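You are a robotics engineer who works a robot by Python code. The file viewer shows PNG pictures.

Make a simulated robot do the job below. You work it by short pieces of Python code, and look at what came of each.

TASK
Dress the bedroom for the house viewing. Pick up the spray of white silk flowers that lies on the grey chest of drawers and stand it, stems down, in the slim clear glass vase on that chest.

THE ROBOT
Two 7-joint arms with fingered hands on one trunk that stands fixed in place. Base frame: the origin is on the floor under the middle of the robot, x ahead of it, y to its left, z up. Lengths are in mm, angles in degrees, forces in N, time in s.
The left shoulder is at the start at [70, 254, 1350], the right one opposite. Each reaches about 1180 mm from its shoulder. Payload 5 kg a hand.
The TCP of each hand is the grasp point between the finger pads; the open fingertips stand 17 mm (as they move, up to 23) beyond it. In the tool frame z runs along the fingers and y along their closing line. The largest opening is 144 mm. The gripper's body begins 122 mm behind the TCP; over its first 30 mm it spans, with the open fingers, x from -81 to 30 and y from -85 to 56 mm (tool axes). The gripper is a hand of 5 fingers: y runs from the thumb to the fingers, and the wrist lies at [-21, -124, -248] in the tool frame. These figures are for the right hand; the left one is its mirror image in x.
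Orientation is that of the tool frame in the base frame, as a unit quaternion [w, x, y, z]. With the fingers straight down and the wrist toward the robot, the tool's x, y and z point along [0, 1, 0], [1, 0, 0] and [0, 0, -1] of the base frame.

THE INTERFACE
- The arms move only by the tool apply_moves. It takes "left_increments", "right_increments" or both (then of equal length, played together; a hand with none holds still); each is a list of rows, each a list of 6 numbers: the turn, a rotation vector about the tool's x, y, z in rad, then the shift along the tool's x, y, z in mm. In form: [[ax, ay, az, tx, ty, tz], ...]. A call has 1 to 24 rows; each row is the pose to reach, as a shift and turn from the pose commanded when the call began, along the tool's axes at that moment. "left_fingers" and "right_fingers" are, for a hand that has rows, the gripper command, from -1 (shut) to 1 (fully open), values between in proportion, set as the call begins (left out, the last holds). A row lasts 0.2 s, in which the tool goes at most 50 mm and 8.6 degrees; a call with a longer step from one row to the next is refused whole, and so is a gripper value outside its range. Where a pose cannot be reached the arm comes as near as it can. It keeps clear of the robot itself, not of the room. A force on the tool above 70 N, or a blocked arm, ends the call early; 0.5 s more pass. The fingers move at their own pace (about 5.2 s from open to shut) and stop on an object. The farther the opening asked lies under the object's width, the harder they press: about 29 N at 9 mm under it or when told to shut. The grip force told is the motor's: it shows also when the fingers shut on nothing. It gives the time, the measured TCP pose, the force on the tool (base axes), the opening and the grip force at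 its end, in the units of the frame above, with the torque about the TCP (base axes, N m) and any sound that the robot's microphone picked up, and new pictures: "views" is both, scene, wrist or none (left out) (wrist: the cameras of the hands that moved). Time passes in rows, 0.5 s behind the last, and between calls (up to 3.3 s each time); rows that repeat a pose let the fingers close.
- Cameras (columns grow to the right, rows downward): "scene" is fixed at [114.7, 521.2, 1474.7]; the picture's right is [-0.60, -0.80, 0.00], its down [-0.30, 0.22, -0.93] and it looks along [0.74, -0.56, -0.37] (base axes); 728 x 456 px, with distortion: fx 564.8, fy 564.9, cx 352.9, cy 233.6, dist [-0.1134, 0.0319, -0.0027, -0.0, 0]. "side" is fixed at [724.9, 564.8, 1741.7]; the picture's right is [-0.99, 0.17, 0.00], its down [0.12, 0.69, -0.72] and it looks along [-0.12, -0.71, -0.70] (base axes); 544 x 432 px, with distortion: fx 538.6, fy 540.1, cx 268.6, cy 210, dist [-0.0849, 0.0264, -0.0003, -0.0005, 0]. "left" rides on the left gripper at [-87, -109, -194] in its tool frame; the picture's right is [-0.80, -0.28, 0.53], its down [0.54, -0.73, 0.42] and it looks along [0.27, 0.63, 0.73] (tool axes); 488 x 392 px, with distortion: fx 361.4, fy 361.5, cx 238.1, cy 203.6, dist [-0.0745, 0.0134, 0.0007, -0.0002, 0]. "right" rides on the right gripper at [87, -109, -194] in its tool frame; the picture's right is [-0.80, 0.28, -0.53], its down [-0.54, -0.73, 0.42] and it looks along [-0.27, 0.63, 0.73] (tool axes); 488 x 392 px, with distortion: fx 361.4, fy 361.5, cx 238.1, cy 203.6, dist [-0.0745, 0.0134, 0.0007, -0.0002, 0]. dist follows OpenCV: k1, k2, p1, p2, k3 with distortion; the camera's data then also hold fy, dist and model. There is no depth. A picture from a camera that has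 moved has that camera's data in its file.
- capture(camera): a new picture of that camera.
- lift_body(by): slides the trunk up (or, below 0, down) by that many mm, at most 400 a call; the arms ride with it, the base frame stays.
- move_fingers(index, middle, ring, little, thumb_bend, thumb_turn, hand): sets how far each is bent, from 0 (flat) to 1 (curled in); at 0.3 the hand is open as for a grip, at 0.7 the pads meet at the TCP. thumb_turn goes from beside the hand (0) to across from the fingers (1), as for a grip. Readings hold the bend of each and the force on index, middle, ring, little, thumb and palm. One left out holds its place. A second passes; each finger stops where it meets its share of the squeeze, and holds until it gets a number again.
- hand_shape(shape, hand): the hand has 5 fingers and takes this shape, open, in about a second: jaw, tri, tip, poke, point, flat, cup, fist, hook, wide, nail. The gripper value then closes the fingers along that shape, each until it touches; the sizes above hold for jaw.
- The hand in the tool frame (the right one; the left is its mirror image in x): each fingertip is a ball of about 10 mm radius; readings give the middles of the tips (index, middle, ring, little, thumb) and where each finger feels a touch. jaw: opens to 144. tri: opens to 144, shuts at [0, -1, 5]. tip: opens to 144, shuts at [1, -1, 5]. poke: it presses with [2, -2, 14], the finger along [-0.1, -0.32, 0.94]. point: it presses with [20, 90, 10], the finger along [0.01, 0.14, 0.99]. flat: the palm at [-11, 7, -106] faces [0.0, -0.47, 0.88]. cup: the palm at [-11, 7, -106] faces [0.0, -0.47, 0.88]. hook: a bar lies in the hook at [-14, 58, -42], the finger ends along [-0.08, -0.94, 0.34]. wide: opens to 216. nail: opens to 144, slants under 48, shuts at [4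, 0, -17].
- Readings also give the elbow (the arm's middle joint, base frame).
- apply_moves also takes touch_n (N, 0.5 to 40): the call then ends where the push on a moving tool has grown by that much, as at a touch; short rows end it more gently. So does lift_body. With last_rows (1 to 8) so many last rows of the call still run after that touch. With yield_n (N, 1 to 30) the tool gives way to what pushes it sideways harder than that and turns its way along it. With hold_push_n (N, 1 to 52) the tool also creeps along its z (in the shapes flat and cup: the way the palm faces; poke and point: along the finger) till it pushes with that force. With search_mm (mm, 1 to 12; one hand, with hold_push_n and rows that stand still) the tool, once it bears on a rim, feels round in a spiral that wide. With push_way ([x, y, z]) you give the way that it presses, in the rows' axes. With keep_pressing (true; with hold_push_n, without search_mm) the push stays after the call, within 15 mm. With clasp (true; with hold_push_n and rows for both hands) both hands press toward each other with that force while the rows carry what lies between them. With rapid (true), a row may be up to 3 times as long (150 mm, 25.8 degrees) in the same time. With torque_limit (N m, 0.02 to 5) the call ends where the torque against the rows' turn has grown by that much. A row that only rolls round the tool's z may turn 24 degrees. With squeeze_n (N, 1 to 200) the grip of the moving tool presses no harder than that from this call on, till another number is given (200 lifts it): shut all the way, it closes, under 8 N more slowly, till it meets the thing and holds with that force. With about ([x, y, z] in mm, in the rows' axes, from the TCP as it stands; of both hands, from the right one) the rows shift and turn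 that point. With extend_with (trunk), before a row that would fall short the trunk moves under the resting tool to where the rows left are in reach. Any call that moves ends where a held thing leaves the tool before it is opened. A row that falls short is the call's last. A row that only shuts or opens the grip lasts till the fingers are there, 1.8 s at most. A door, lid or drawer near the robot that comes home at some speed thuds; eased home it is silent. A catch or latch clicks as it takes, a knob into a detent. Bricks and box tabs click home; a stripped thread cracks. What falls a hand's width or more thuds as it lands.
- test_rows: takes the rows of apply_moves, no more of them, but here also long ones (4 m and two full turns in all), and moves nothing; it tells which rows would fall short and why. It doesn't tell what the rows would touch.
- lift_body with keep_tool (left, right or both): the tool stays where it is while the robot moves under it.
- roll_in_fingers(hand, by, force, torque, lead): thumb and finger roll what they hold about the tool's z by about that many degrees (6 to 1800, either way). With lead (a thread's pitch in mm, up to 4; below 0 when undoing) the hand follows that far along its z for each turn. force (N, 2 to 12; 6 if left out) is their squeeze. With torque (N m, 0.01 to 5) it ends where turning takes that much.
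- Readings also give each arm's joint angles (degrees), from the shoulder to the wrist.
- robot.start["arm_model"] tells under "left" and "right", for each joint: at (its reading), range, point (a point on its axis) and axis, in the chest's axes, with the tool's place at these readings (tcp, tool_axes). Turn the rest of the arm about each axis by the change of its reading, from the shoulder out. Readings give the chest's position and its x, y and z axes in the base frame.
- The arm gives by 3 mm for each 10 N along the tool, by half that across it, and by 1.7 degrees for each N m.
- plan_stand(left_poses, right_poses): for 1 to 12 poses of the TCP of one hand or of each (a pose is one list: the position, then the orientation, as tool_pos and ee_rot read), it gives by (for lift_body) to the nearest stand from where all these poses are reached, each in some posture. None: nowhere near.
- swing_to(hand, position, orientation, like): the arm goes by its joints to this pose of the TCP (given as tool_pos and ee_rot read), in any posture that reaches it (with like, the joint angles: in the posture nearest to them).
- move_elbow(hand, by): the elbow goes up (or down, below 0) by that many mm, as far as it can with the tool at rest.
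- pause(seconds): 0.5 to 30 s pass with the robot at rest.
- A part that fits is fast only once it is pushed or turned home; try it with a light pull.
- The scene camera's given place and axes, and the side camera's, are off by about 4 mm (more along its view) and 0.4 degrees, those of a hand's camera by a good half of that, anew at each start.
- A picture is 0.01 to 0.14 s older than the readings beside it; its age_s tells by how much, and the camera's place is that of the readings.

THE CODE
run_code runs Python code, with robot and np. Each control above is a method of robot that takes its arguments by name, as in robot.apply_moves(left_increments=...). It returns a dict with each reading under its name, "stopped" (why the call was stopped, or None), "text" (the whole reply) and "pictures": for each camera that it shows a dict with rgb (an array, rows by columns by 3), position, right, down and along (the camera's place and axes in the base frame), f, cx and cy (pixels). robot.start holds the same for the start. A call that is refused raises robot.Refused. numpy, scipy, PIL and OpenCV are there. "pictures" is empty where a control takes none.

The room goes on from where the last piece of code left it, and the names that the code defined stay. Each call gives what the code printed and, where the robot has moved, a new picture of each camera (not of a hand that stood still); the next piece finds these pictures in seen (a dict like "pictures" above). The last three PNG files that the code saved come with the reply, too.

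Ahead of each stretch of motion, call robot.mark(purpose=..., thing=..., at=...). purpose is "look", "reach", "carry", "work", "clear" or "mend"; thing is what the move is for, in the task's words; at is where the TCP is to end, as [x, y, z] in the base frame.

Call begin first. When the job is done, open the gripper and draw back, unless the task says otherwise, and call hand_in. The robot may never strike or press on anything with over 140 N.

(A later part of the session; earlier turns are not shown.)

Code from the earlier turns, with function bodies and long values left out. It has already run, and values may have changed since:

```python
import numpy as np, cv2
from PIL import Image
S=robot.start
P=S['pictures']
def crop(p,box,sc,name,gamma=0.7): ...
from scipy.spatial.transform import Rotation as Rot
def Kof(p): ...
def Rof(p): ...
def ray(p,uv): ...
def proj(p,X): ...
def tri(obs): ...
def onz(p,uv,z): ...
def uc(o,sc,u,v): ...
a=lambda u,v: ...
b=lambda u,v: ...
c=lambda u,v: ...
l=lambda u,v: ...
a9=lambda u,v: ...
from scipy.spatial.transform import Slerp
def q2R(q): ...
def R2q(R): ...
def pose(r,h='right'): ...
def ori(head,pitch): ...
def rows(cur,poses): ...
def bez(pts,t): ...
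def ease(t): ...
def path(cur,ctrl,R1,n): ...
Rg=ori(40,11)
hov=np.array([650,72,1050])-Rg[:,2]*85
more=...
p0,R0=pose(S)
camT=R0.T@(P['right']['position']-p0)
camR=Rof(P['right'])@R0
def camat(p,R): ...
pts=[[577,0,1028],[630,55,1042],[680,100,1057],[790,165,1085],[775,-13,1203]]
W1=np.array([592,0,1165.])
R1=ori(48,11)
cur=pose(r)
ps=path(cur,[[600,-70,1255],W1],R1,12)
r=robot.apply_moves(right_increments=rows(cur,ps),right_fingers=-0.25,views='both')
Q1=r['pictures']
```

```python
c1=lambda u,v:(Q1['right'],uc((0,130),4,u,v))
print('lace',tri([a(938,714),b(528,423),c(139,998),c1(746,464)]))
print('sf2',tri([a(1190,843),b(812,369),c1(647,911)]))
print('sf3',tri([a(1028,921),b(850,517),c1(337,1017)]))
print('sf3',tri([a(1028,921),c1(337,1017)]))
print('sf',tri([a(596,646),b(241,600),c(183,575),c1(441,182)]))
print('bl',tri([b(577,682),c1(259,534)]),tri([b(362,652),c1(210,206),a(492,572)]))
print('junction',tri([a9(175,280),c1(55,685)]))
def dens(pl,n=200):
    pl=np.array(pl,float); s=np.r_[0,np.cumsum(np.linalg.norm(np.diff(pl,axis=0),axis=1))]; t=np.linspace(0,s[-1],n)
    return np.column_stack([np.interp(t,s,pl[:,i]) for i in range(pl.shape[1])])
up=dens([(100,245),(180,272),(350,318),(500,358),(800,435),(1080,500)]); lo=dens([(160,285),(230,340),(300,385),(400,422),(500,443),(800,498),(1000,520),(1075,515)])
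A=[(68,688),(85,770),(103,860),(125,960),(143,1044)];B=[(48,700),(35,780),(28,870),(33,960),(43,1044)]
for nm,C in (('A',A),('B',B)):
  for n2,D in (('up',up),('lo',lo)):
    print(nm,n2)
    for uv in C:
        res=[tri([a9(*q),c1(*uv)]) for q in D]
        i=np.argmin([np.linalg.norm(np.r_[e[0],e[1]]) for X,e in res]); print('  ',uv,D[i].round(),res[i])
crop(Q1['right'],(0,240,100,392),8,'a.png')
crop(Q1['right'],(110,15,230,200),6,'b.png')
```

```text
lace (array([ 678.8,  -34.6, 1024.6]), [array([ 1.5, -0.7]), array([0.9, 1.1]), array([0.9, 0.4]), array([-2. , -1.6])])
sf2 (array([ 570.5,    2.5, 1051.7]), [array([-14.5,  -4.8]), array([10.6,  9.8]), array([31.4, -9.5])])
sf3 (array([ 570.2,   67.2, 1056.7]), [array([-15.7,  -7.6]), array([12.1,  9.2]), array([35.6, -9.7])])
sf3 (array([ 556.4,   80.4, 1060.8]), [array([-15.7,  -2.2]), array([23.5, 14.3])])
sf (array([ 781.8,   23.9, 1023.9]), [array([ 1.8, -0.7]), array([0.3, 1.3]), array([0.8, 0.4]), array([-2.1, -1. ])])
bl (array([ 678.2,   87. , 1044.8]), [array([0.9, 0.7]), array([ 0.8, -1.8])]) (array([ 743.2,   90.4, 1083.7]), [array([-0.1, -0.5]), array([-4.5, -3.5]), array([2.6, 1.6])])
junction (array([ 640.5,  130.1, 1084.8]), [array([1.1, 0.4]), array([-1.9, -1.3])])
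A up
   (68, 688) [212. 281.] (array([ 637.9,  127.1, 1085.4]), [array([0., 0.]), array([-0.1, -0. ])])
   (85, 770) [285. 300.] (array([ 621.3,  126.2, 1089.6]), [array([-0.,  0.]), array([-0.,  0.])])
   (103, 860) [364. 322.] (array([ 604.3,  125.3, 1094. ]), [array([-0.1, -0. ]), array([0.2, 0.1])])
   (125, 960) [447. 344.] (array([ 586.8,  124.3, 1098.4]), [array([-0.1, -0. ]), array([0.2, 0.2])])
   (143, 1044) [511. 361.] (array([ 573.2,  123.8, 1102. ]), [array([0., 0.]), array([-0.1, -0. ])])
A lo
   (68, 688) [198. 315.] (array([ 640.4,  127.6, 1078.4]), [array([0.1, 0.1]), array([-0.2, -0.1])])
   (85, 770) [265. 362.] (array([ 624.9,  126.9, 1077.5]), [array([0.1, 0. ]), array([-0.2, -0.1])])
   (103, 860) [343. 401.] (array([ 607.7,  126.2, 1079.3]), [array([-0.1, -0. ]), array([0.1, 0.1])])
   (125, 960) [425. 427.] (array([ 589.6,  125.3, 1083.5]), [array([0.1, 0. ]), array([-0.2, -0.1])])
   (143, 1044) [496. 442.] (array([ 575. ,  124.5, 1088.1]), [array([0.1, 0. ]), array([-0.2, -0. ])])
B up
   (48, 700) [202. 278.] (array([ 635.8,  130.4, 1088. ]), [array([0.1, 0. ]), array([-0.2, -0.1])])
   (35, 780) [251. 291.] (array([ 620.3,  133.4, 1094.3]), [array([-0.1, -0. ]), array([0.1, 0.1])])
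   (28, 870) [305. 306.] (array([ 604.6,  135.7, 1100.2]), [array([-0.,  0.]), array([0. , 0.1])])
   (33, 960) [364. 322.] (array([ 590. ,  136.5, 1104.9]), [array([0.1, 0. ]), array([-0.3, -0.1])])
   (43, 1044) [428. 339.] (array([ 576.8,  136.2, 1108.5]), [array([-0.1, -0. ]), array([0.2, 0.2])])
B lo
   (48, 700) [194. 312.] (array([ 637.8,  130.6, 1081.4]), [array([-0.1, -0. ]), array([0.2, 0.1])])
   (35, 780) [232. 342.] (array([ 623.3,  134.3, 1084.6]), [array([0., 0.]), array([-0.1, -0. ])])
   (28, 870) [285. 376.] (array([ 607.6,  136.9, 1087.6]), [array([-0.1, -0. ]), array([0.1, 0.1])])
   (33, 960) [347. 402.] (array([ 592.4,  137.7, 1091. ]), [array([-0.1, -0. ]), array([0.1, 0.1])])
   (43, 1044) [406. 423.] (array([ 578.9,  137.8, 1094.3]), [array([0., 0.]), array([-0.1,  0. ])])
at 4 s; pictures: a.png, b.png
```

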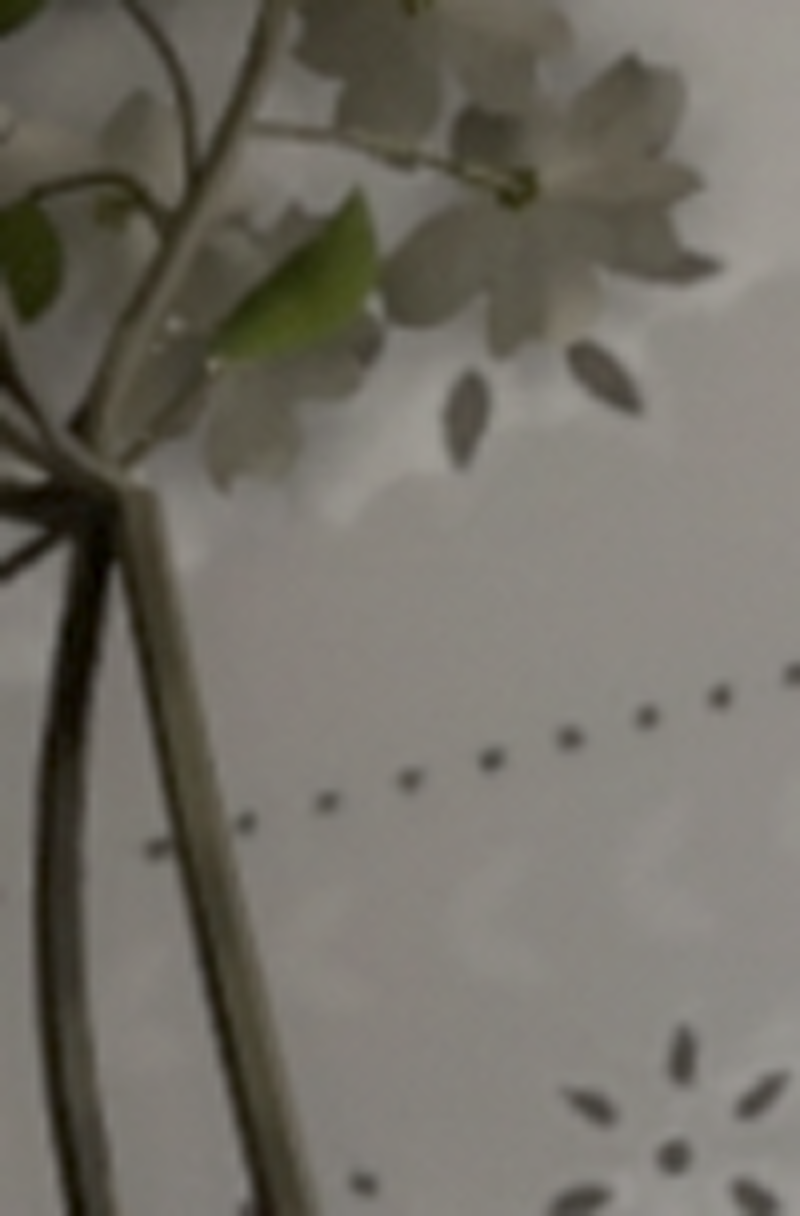

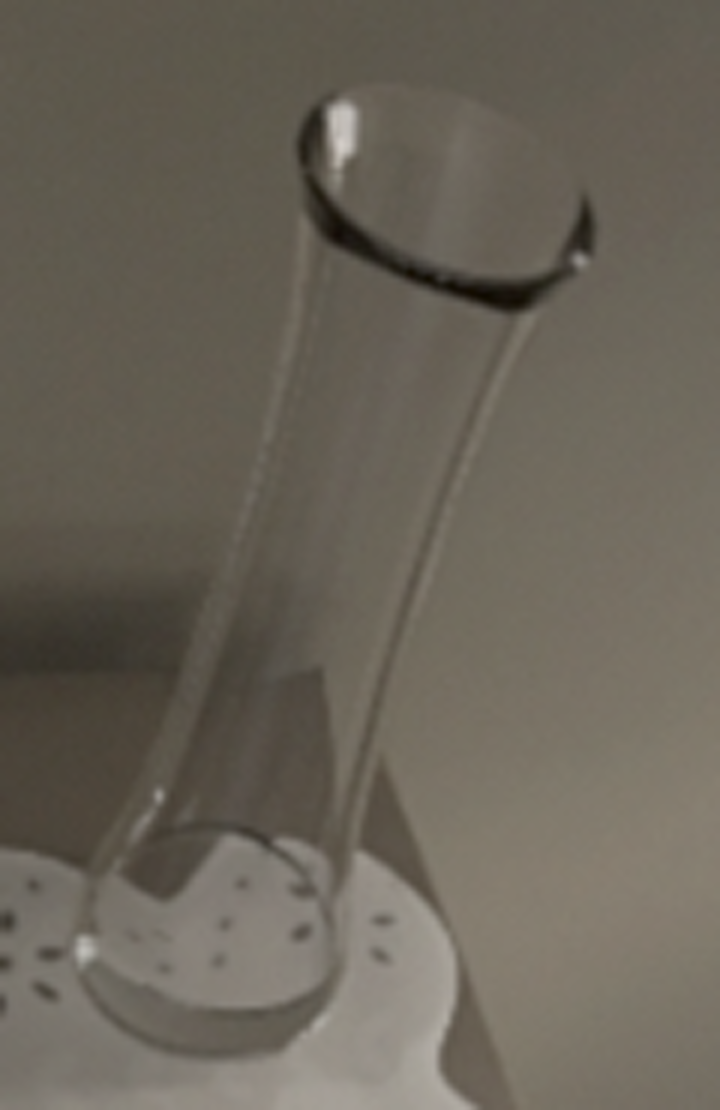

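```python
from scipy.optimize import least_squares
c1v=lambda u,v:(Q1['right'],uc((110,15),6,u,v))
for k in P: P[k]['name']=k
for k in Q1: Q1[k]['name']=k
F=dict(F1=([a(938,714),b(528,423),c(139,998),c1(746,464)],1),
 sf=([a(596,646),b(241,600),c(183,575),c1(441,182)],1),
 sf2=([a(1190,843),b(812,369)],1),
 sf3=([a(1028,921),b(850,517),c1(647,911)],1),
 sf4=([a(846,1007),c1(337,1017)],1),
 F3=([a(218,1001),l(328,1047)],1),
 F4=([(P['scene'],(178,407)),(P['left'],(315.7,317))],1),
 rim=([a(711,115),b(184,125),c(452,224),c1v(447,197)],0),
 bot=([a(698,577),b(247,488),c(308,645),c1v(215,918)],0),
 t1=([a(263,458),b(142,738),l(309,179)],0),t2=([b(430,793),l(385,499)],0),t3=([a(150,668),b(231,987),l(178,498)],0),
 t6=([a(240,820),b(438,1005),l(335,732)],0),bl=([b(577,682),c1(259,534)],0))
names=['scene','side','right','left']
sig={'scene':np.r_[[np.radians(.3)]*3,3,3,5],'side':np.r_[[np.radians(.3)]*3,3,3,5],'right':np.r_[[np.radians(.18)]*3,1.7,1.7,2.5],'left':np.r_[[np.radians(.18)]*3,1.7,1.7,2.5]}
def corr(p,e):
    d=dict(p);M=Rof(p); d['position']=p['position']+M.T@e[3:]; d['right'],d['down'],d['along']=Rot.from_rotvec(e[:3]).as_matrix()@M; return d
def BA(F,known=()):
    X0=np.array([tri(o)[0] for o,_ in F.values()])
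    def res(v):
        E={n:v[6*i:6*i+6]*sig[n] for i,n in enumerate(names)}; z=v[24]; X=v[25:].reshape(-1,3); out=[v[:24]]
        for (o,pl),x in zip(F.values(),X):
            for p,uv in o: out.append((proj(corr(p,E[p['name']]),x)[0]-uv)/0.4)
            if pl: out.append([(x[2]-z)/0.3])
        for (p,uv),x in known: out.append((proj(corr(p,E[p['name']]),x)[0]-uv)/1.0)
        return np.concatenate(out)
    s=least_squares(res,np.r_[np.zeros(24),1024,X0.ravel()],loss='soft_l1')
    E={n:s.x[6*i:6*i+6]*sig[n] for i,n in enumerate(names)}
    print('z',s.x[24],'rms',np.sqrt(np.mean(s.fun[24:]**2)))
    for n in names: print(n,np.degrees(E[n][:3]).round(2).tolist(),E[n][3:])
    for k,x in zip(F,s.x[25:].reshape(-1,3)): print(k,x)
    return E
E=BA(F)
def C(o): return (corr(o[0],E[o[0]['name']]),o[1])
def T(*obs): return tri([C(o) for o in obs])
def match(obs,curve):
    res=[T(q,obs) for q in curve]; i=np.argmin([np.linalg.norm(np.concatenate(e)) for X,e in res]); return res[i][0]
PA=np.array([match(c1(*uv),[a9(*q) for q in up]) for uv in A]);PB=np.array([match(c1(*uv),[a9(*q) for q in lo]) for uv in B])
print(PA,PB)
m=PA.mean(0);d=np.linalg.svd(PA-m)[2][0];d*=np.sign(d[0]);print(d.round(3).tolist())
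o,dd=ray(*C(a9(1085,500)));t=np.linalg.lstsq(np.c_[d,-dd],o-m,rcond=None)[0];print('end',m+t[0]*d,o+t[1]*dd)
crop(P['scene'],(290,295,380,360),13,'a.png')
crop(P['side'],(190,290,280,380),11,'b.png')
crop(Q1['right'],(0,200,100,320),9,'c.png')
```

```text
z 1025.8331041605645 rms 0.5279776619475222
scene [0.03, -0.16, 0.01] [ 0.9 -0.3  1.4]
side [0.1, -0.11, -0.38] [ 4.   0.5 -2. ]
right [0.05, 0.1, 0.04] [-2.   0.7  0.3]
left [-0.05, 0.0, 0.05] [-0.1 -1.3 -0.8]
F1 [ 675.5  -32.6 1025.8]
sf [ 777.7   25.5 1025.8]
sf2 [ 574.   -39.1 1025.9]
sf3 [ 574.6   27.1 1025.8]
sf4 [ 575.3   94.3 1025.8]
F3 [ 677.5  227.  1025.9]
F4 [ 679.3  360.2 1025.8]
rim [ 770.1  -12.7 1203.7]
bot [ 772.1  -11.9 1040.5]
t1 [ 800.3  135.3 1115.6]
t2 [ 724.2  170.1 1122.1]
t3 [ 785.5  186.3 1066.4]
t6 [ 729.9  188.7 1042.2]
bl [ 675.4   90.5 1046.7]
[[ 636.5  129.  1088.1]
 [ 620.1  128.  1092.2]
 [ 603.6  127.3 1096.5]
 [ 586.3  126.3 1100.8]
 [ 572.9  125.7 1104.4]] [[ 635.8  132.4 1086.2]
 [ 621.6  136.  1089.2]
 [ 606.3  138.5 1091.6]
 [ 591.7  139.4 1093.9]
 [ 578.4  139.5 1097. ]]
[0.968, 0.049, -0.247]
end [ 466.9  120.3 1131.4] [ 467.3  119.6 1132.7]
at 4 s; pictures: a.png, b.png, c.png
```

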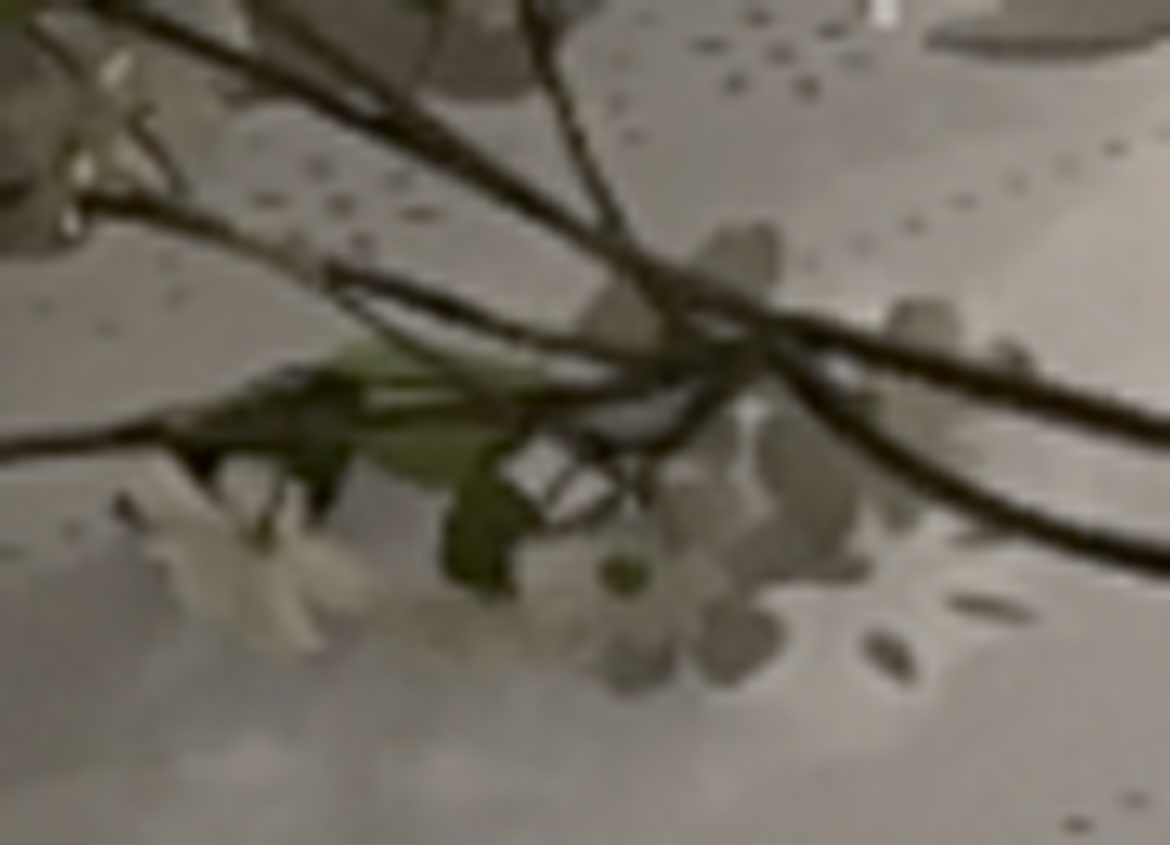

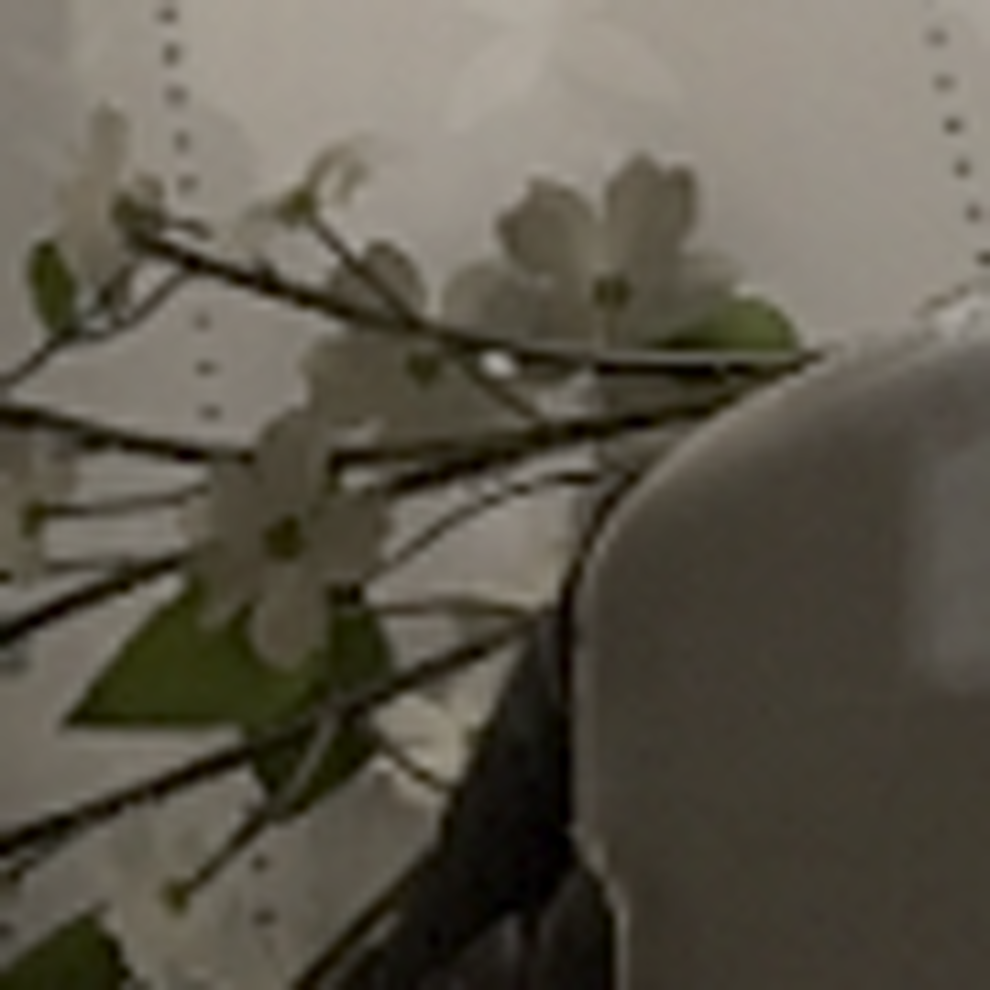

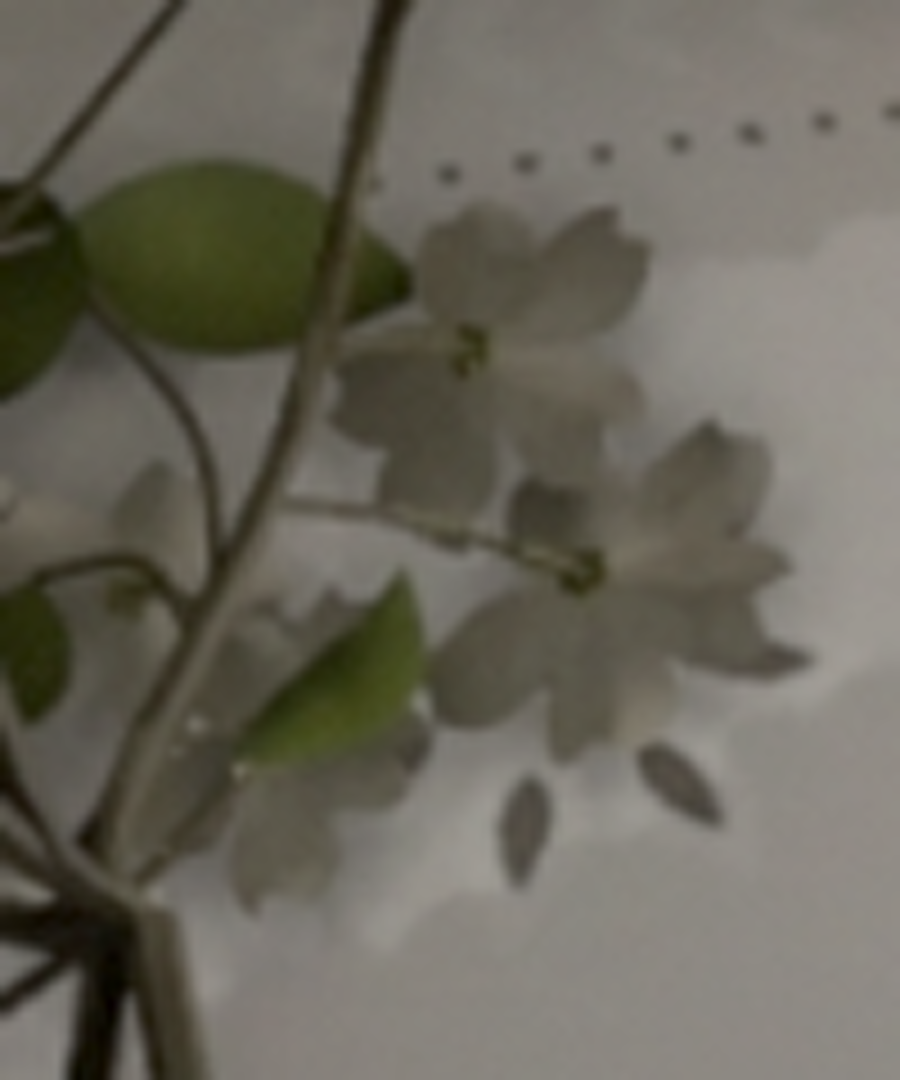

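```python
def ori3(head,pitch,roll): return ori(head,pitch)@Rot.from_rotvec([np.radians(roll),0,0]).as_matrix()
Rg=ori3(0,-13,57); print(Rg.round(2).tolist())
mid=np.array([619.5,132.2,1090.9])
G=mid-4*Rg[:,2]
pre=G-55*Rg[:,2]
print(G,pre,'cam',G+Rg@camT)
cur=pose(r)
ps=path(cur,[pre-30*Rg[:,2],pre],Rg,13)
print(np.degrees(np.linalg.norm(rows(cur,ps)[-1][:3])))
print(proj(camat(pre,Rg),[mid,[637,130,1087],[580,132,1100],[467,120,1132]]))
print(robot.test_rows(right_increments=rows(cur,ps))['text'])
Rf=ori(52,90)
sl=Slerp([0,1],Rot.from_matrix([Rg,Rf]))
more=[(G,Rg),(G+[-5,0,80],sl(.1).as_matrix()),(np.array([640,70,1300.]),sl(.5).as_matrix()),(np.array([720,10,1390.]),Rf),(np.array([770,-13,1380.]),Rf),(np.array([770,-13,1228.]),Rf)]
print(robot.test_rows(right_increments=rows(cur,ps+more))['text'])
for p,R in ps: print(p,p+R@camT,p+R@[12,30,6],p+R@[0,-30,4])
```

```text
[[0.97, -0.19, -0.12], [0.0, -0.54, 0.84], [-0.22, -0.82, -0.53]]
[ 620.   128.8 1093. ] [ 626.7   82.7 1122.2] cam [ 749.1   26.6 1264.2]
77.52441301723096
[[193.5 302.1]
 [175.4 289. ]
 [235.8 325.8]
 [351.2 380.2]]
every row is in reach
right fingertips at the last pose, as now bent (base frame): [[630.0, 65.0, 1086.0], [607.0, 64.0, 1092.0], [603.0, 20.0, 1179.0], [588.0, 14.0, 1189.0], [633.0, 104.0, 1151.0]]
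right hand would fall short: row 17, 18, 19 (row 17: joint 5 at its end (1 is at the shoulder); short by 23.0 mm and 9.0 degrees; another posture of the arm reaches the last pose; with extend_with the robot looks for a place from which the rows are in reach)
right fingertips at the last pose, as now bent (base frame): [[802.0, -35.0, 1240.0], [801.0, -35.0, 1216.0], [713.0, -71.0, 1193.0], [706.0, -77.0, 1176.0], [742.0, 10.0, 1228.0]]
[ 595.3    7.1 1163. ] [ 557.2  109.6 1373.9] [ 625.8   -4.  1157.9] [ 574.    28.5 1160.5]
[ 599.7   13.7 1159.7] [ 576.8  107.4 1376.8] [ 629.3    1.4 1152.6] [ 579.4   36.1 1159.3]
[ 604.5   21.3 1155.9] [ 599.5  103.  1378.9] [ 632.9    7.8 1146.4] [ 585.6   44.8 1158. ]
[ 609.4   29.5 1151.7] [ 624.1   96.2 1379.2] [ 636.2   14.9 1139.5] [ 592.2   53.9 1156.6]
[ 614.    37.8 1147.4] [ 649.1   86.6 1377.2] [ 638.7   22.4 1132.3] [ 599.    63.  1155.2]
[ 618.1   46.  1143.1] [ 673.1   74.5 1372.4] [ 640.4   30.1 1125. ] [ 605.7   71.5 1153.8]
[ 621.4   53.8 1138.9] [ 695.    60.5 1364.7] [ 641.1   37.7 1118.1] [ 611.8   79.2 1152.3]
[ 624.    60.9 1135. ] [ 713.8   45.1 1354.4] [ 640.8   45.1 1111.7] [ 617.3   85.8 1150.9]
[ 625.7   67.1 1131.5] [ 729.    29.4 1342.1] [ 639.7   52.  1105.9] [ 622.    91.2 1149.5]
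[ 626.7   72.5 1128.4] [ 740.4   14.3 1328.7] [ 638.    58.2 1101.1] [ 625.7   95.5 1148.1]
[ 627.    76.9 1125.8] [ 748.2    0.6 1315.3] [ 635.9   63.7 1097.1] [ 628.6   98.7 1146.7]
[ 627.    80.3 1123.7] [ 753.2  -10.9 1303.2] [ 633.8   68.1 1094. ] [ 630.6  101.  1145.5]
[ 626.7   82.7 1122.2] [ 755.8  -19.5 1293.4] [ 632.    71.4 1091.8] [ 631.9  102.4 1144.6]
at 4 s; pictures: scene, side
```

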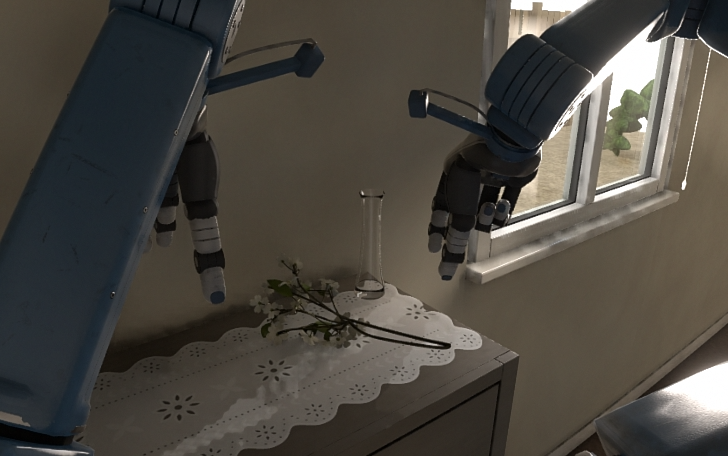

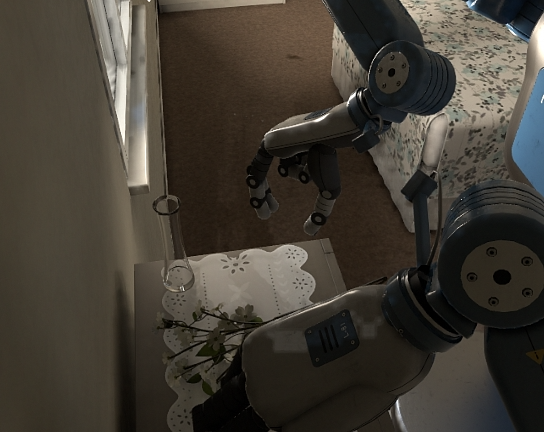

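```python
AM=S['arm_model']['right']
def FK(q,r=r):
    R=np.eye(3);t=np.zeros(3);pts=[]
    for i in range(7):
        p=np.array(AM['point'][i]);ax=np.array(AM['axis'][i]);pts.append(R@p+t)
        Ri=Rot.from_rotvec(ax/np.linalg.norm(ax)*np.radians(q[i]-AM['at'][i])).as_matrix()
        t=t+R@(p-Ri@p);R=R@Ri
    Cc=np.array(r['chest axes']).T;c0=np.array(r['chest position'])
    return c0+Cc@(R@np.array(AM['tcp'])+t),Cc@R@np.array(AM['tool_axes']).T,[c0+Cc@p for p in pts]
q=np.array(r['right_joint angles']);print(FK(q)[0],FK(q)[2][3])
def IK(q0,p,R,w=0.02):
    def f(q):
        pp,RR,_=FK(q);return np.r_[pp-p,300*Rot.from_matrix(RR@R.T).as_rotvec(),w*(q-q0)]
    return least_squares(f,q0).x
for p,R in ps+[(G,Rg)]:
    q=IK(q,p,R)
print('grasp',q,FK(q)[2][3],FK(q)[2][5]);qg=q.copy()
for a_ in (10,25,40,52,65,80,95):
    Rf=ori(a_,90);pp=path((G,Rg),[G+[-10,0,200],[660,40,1400],[770,-13,1385]],Rf,16)+[(np.array([770,-13,z]),Rf) for z in (1330,1280,1228)]
    q=qg.copy();Q=[]
    for p,R in pp: q=IK(q,p,R);Q.append(q)
    print(a_,Q[8],Q[15],Q[-1],FK(q)[2][3])
    print('   ',robot.test_rows(right_increments=rows(cur,[ps[5],ps[-1],(G,Rg)]+pp))['text'].split('\n')[0])
```

```text
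[ 586.5    1.3 1169.3] [ 490.1 -384.1 1516. ]
grasp [ 87.5  25.4 -89.3 100.6 -74.6  73.9 -15. ] [ 508.7 -420.3 1332.7] [ 653.1  -11.6 1331.2]
10 [ 120.2   19.4  -96.3  120.4 -106.4   95.    23.5] [ 123.8    9.5 -121.6  116.1 -140.3  111.7   37.3] [ 110.4    4.3 -129.7  113.1 -147.2  115.7   48.1] [ 518.6 -258.7 1493. ]
    every row is in reach
25 [ 116.7   25.4  -94.   124.4 -112.3   88.9   17.3] [ 118.7   21.8 -117.4  123.7 -158.4  102.2   27.6] [ 105.9   16.8 -126.7  120.5 -169.6  107.4   37.1] [ 515.9 -358.8 1456.1]
    every row is in reach
40 [ 112.3   31.4  -91.1  126.9 -116.5   81.6    9.6] [ 108.9   35.4 -108.5  127.4 -173.1   85.6   15. ] [  96.3   32.2 -117.5  124.2 -189.6   89.6   23. ] [ 483.3 -474.  1380.4]
    right hand would fall short: row 21, 22 (row 21: joint 3, 5 at its end (1 is at the shoulder); short by 40.0 mm and 1.0 degrees; another posture of the arm reaches the last pose; with extend_with the robot looks for a place from which the rows are in reach)
52 [ 108.3   35.9  -88.5  127.7 -118.    74.9    2.4] [  98.6   44.5  -97.8  127.3 -178.3   67.4    5.6] [  84.8   42.9 -104.4  124.1 -198.5   68.7   13.6] [ 435.1 -544.6 1309.2]
    right hand would fall short: row 18, 19, 20, 21, 22 (row 18: joint 5 at its end (1 is at the shoulder); short by 14.0 mm and 5.0 degrees; another posture of the arm reaches the last pose; with extend_with the robot looks for a place from which the rows are in reach)
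65 [ 103.9   40.1  -85.5  127.3 -117.2   67.    -6.5] [  87.    50.4  -84.8  124.  -176.5   45.7   -4.8] [  69.5   49.3  -85.5  120.8 -200.    43.5    4.1] [ 383.1 -583.1 1237.9]
    every row is in reach
80 [  98.8   43.8  -82.1  125.3 -112.5   57.9  -18.7] [  77.5   52.1  -73.   116.6 -159.1   22.1  -26.3] [  53.8   48.9  -63.5  113.6 -177.9   16.4  -24.9] [ 348.1 -583.2 1168.4]
    every row is in reach
95 [  93.8   45.9  -78.7  121.7 -103.3   50.5  -33.8] [  72.9   49.8  -65.9  106.3  -77.7   14.1 -109.4] [  50.    45.   -54.   103.3  -69.1   15.2 -135.3] [ 353.5 -562.4 1141.8]
    every row is in reach
at 4 s; pictures: scene, side
```

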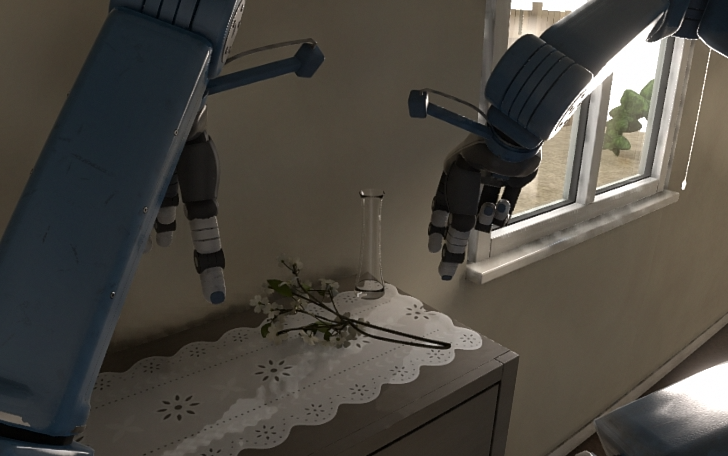

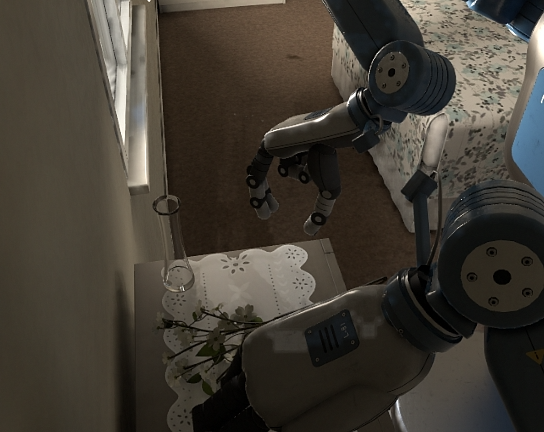

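```python
robot.mark(purpose='reach',thing='spray of white silk flowers',at=G.round().tolist())
r=robot.apply_moves(right_increments=rows(cur,ps),right_fingers=-0.42,views='both')
def show(r):
    for k in ['stopped','time_s','right_tool_pos','right_ee_rot','right_force','right_torque','right_opening','right_finger_force','right_finger forces','right_fingertips','right_joint angles','right_elbow']: print(k,r.get(k))
    for ln in r['text'].split('\n'):
        if not ln.startswith(('left_','right_tool','right_ee','right_force','right_torque','right_opening','right_finger_force','right_finger forces','right_fingertips','right_joint','right_elbow','time_s','chest axes','right_shape','trunk')): print(ln)
show(r);Q2=r['pictures']
for k in Q2: Q2[k]['name']=k
def over(p,box,sc,name,pts,gamma=0.7):
    crop(p,box,sc,name,gamma);im=np.array(Image.open(name))
    for u,v in proj(corr(p,E[p['name']]),pts):
        cv2.circle(im,(int(round((u-box[0]+.5)*sc)),int(round((v-box[1]+.5)*sc))),3,(255,0,0),-1)
    Image.fromarray(im).save(name)
def tips(r):
    p,R=pose(r);return p+np.array(r['right_fingertips'])@R.T
ov=np.vstack([PA,PB,tips(r)])
over(Q2['right'],(80,150,380,392),4,'a.png',ov)
over(Q2['scene'],(290,230,470,370),7,'b.png',ov)
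over(Q2['side'],(190,230,340,360),7,'c.png',ov)
print([onz(corr(P['side'],E['side']),uv,0) for uv in [(160,20),(163,100),(168,200)]])
```

```text
stopped None
time_s 7.5
right_tool_pos [626.1, 79.1, 1120.8]
right_ee_rot [-0.473, 0.874, -0.057, -0.096]
right_force [0.5, 0.4, -0.6]
right_torque [-0.01, -0.01, 0.01]
right_opening 41.2
right_finger_force 0.2
right_finger forces [0.0, 0.0, 0.0, 0.0, 0.1, 0.1]
right_fingertips [[12.8, 30.5, 6.1], [-12.2, 30.8, 4.7], [-35.1, -9.5, -77.6], [-50.6, -11.6, -87.8], [0.1, -31.7, 4.0]]
right_joint angles [89.3, 30.9, -87.4, 103.8, -72.5, 76.7, -16.1]
right_elbow [491.1, -465.6, 1346.1]
right_bend: [0.59, 0.58, 0.95, 0.96, 0.58, 1.0]
right joints allow a turn about the tool's z of: [360.0, -260.0]
chest position: [7.0, 1.3, 1349.0]
Traceback (most recent call last):
  File "code11", line 20, in <module>
    over(Q2['side'],(190,230,340,360),7,'c.png',ov)
         ~~^^^^^^^^
KeyError: 'side'
at 8 s; pictures: scene, right, side, a.png, b.png
```

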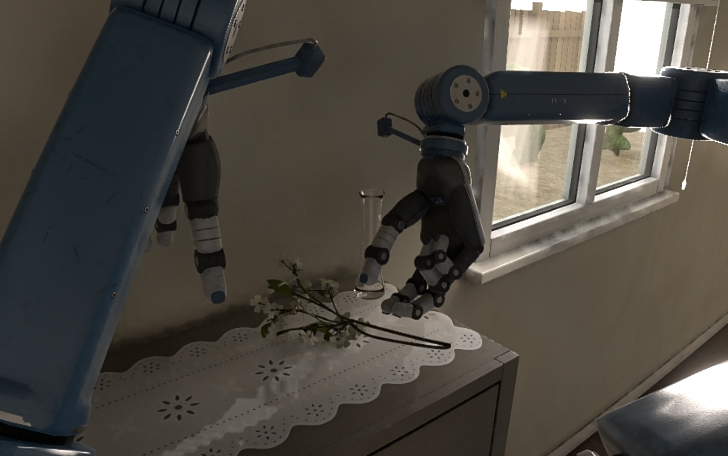

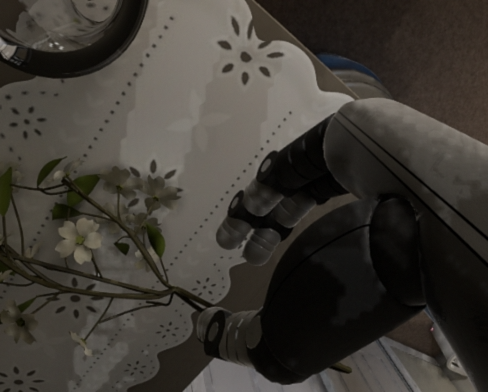

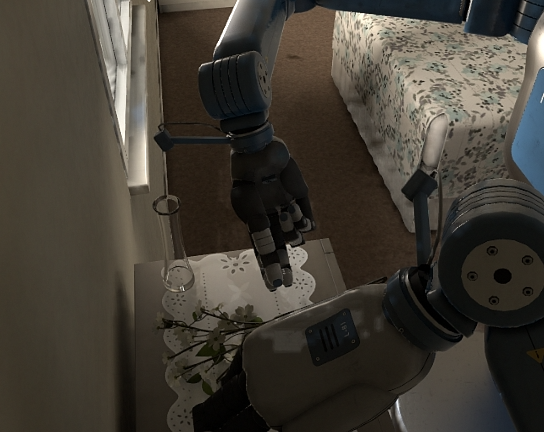

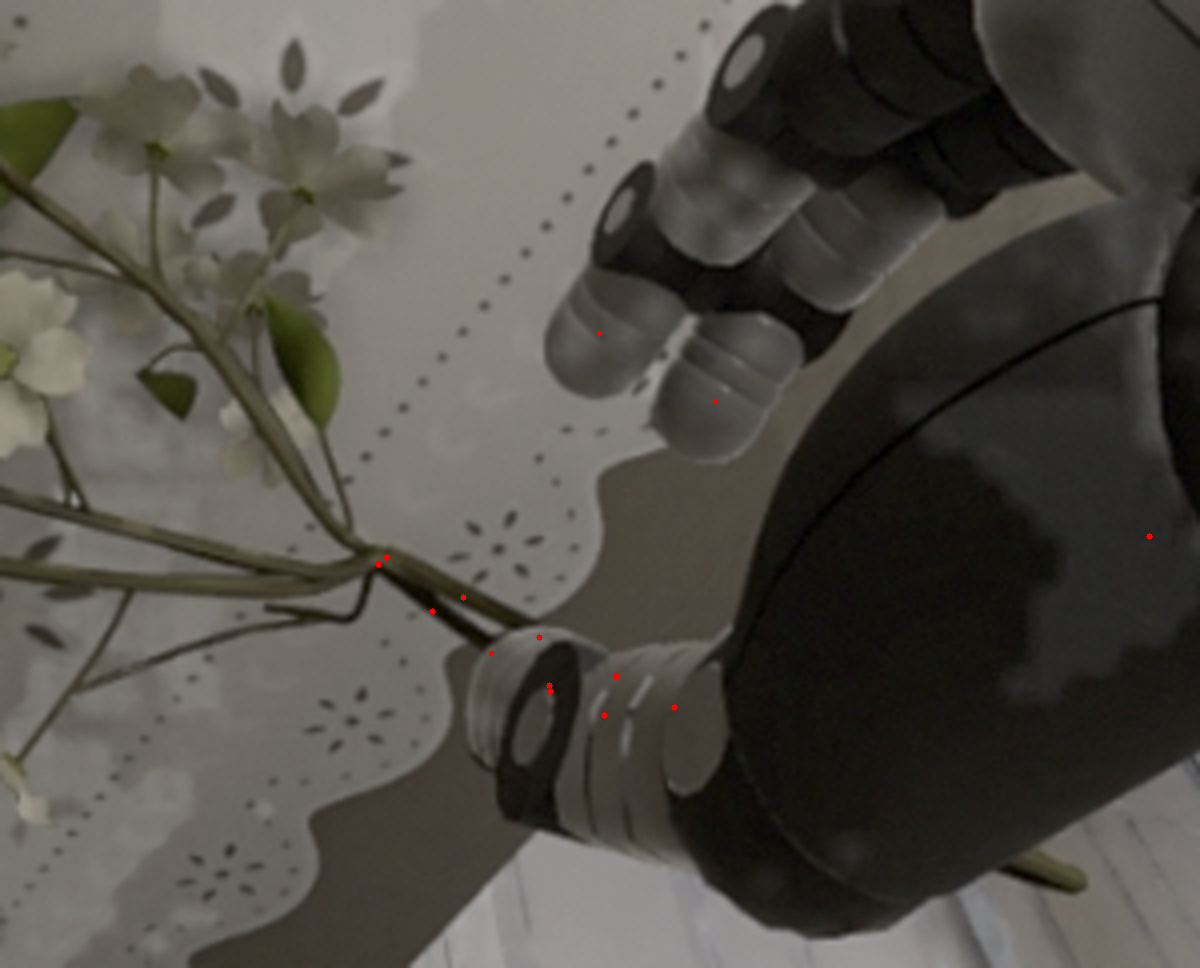

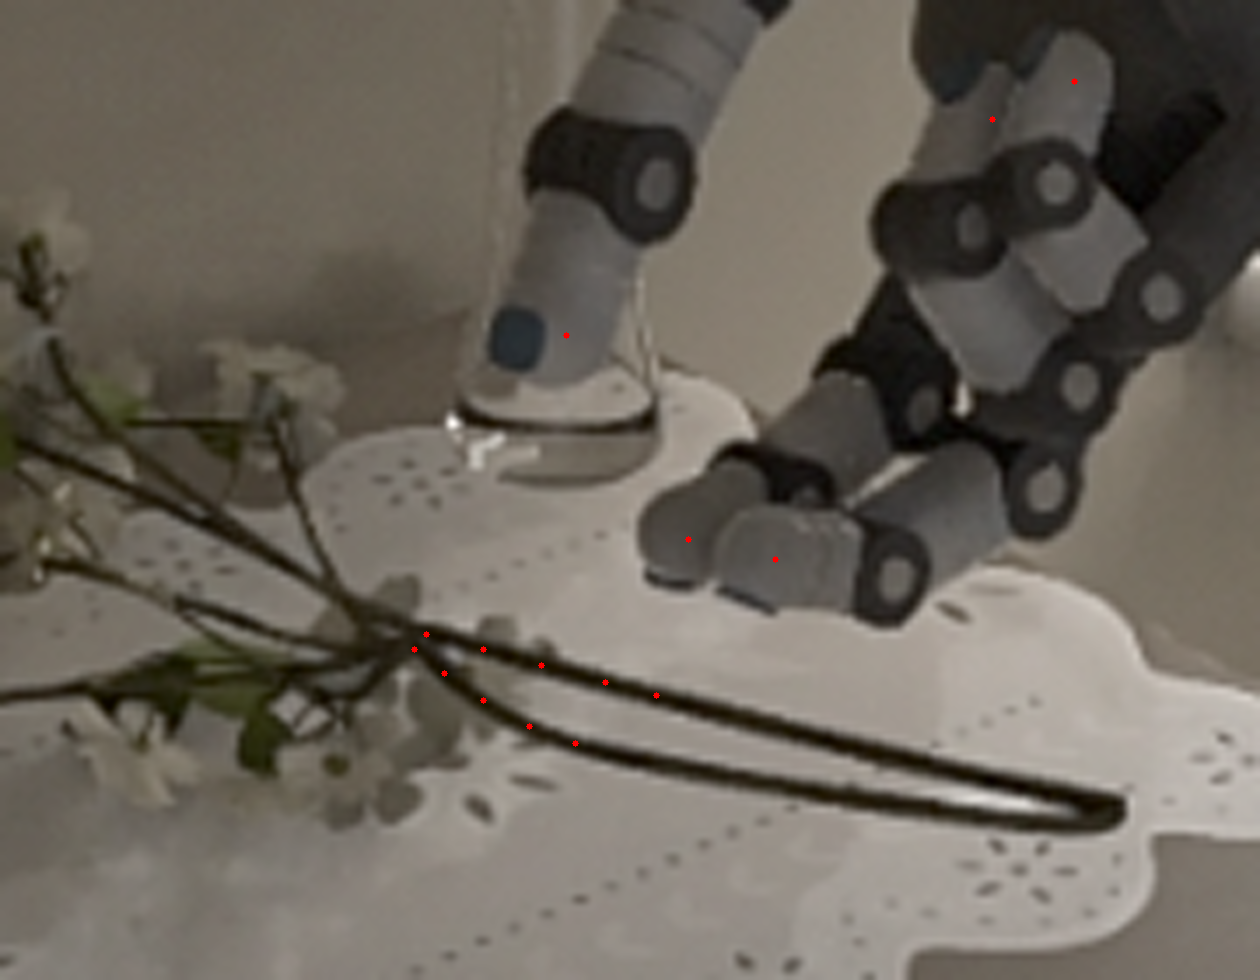

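```python
def cap(*ks):
    out={}
    for k in ks:
        x=robot.capture(camera=k); out[k]=x['pictures'][k]; out[k]['name']=k
    return out,x
Q2,x=cap('scene','side','right');print(x['text'])
print(Q2['right']['position'],pre+Rg@camT)
print([onz(corr(P['side'],E['side']),uv,0) for uv in [(160,20),(163,100),(168,200)]])
c2=lambda u,v:(Q2['right'],uc((80,150),4,u,v))
print('end',T(c2(1080,880),a9(1080,502)))
print('J',T(c2(378,557),a9(185,280),c1(60,685)))
th=np.radians(np.arange(0,360,15));ring=lambda c,rad:np.array(c)+rad*np.c_[np.cos(th),np.sin(th),0*th]
over(Q2['right'],(0,0,300,150),4,'a.png',np.vstack([ring([770.1,-12.7,1203.7],20),[[675.5,-32.6,1025.8],[777.7,25.5,1025.8]]]))
over(Q1['right'],(110,15,230,200),6,'b.png',np.vstack([ring([770.1,-12.7,1203.7],20),ring([771,-12.7,1140],14),ring([771,-12.7,1040],24)]))
over(Q2['side'],(140,180,340,360),6,'c.png',np.vstack([ov,ring([770.1,-12.7,1203.7],20)]))
```

```text
taken
[ 752.9  -23.7 1295.6] [ 755.8  -19.5 1293.4]
[array([  852. , -3294.7,     0. ]), array([  864.6, -2205.7,     0. ]), array([  871.1, -1336.7,     0. ])]
end (array([ 472.1,  114.8, 1128. ]), [array([-0.2,  0. ]), array([ 0.1, -0. ])])
J (array([ 637.2,  129.9, 1087.4]), [array([ 0.4, -0.2]), array([-0.6, -0.2]), array([0.6, 0.5])])
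at 8 s; pictures: a.png, b.png, c.png
```

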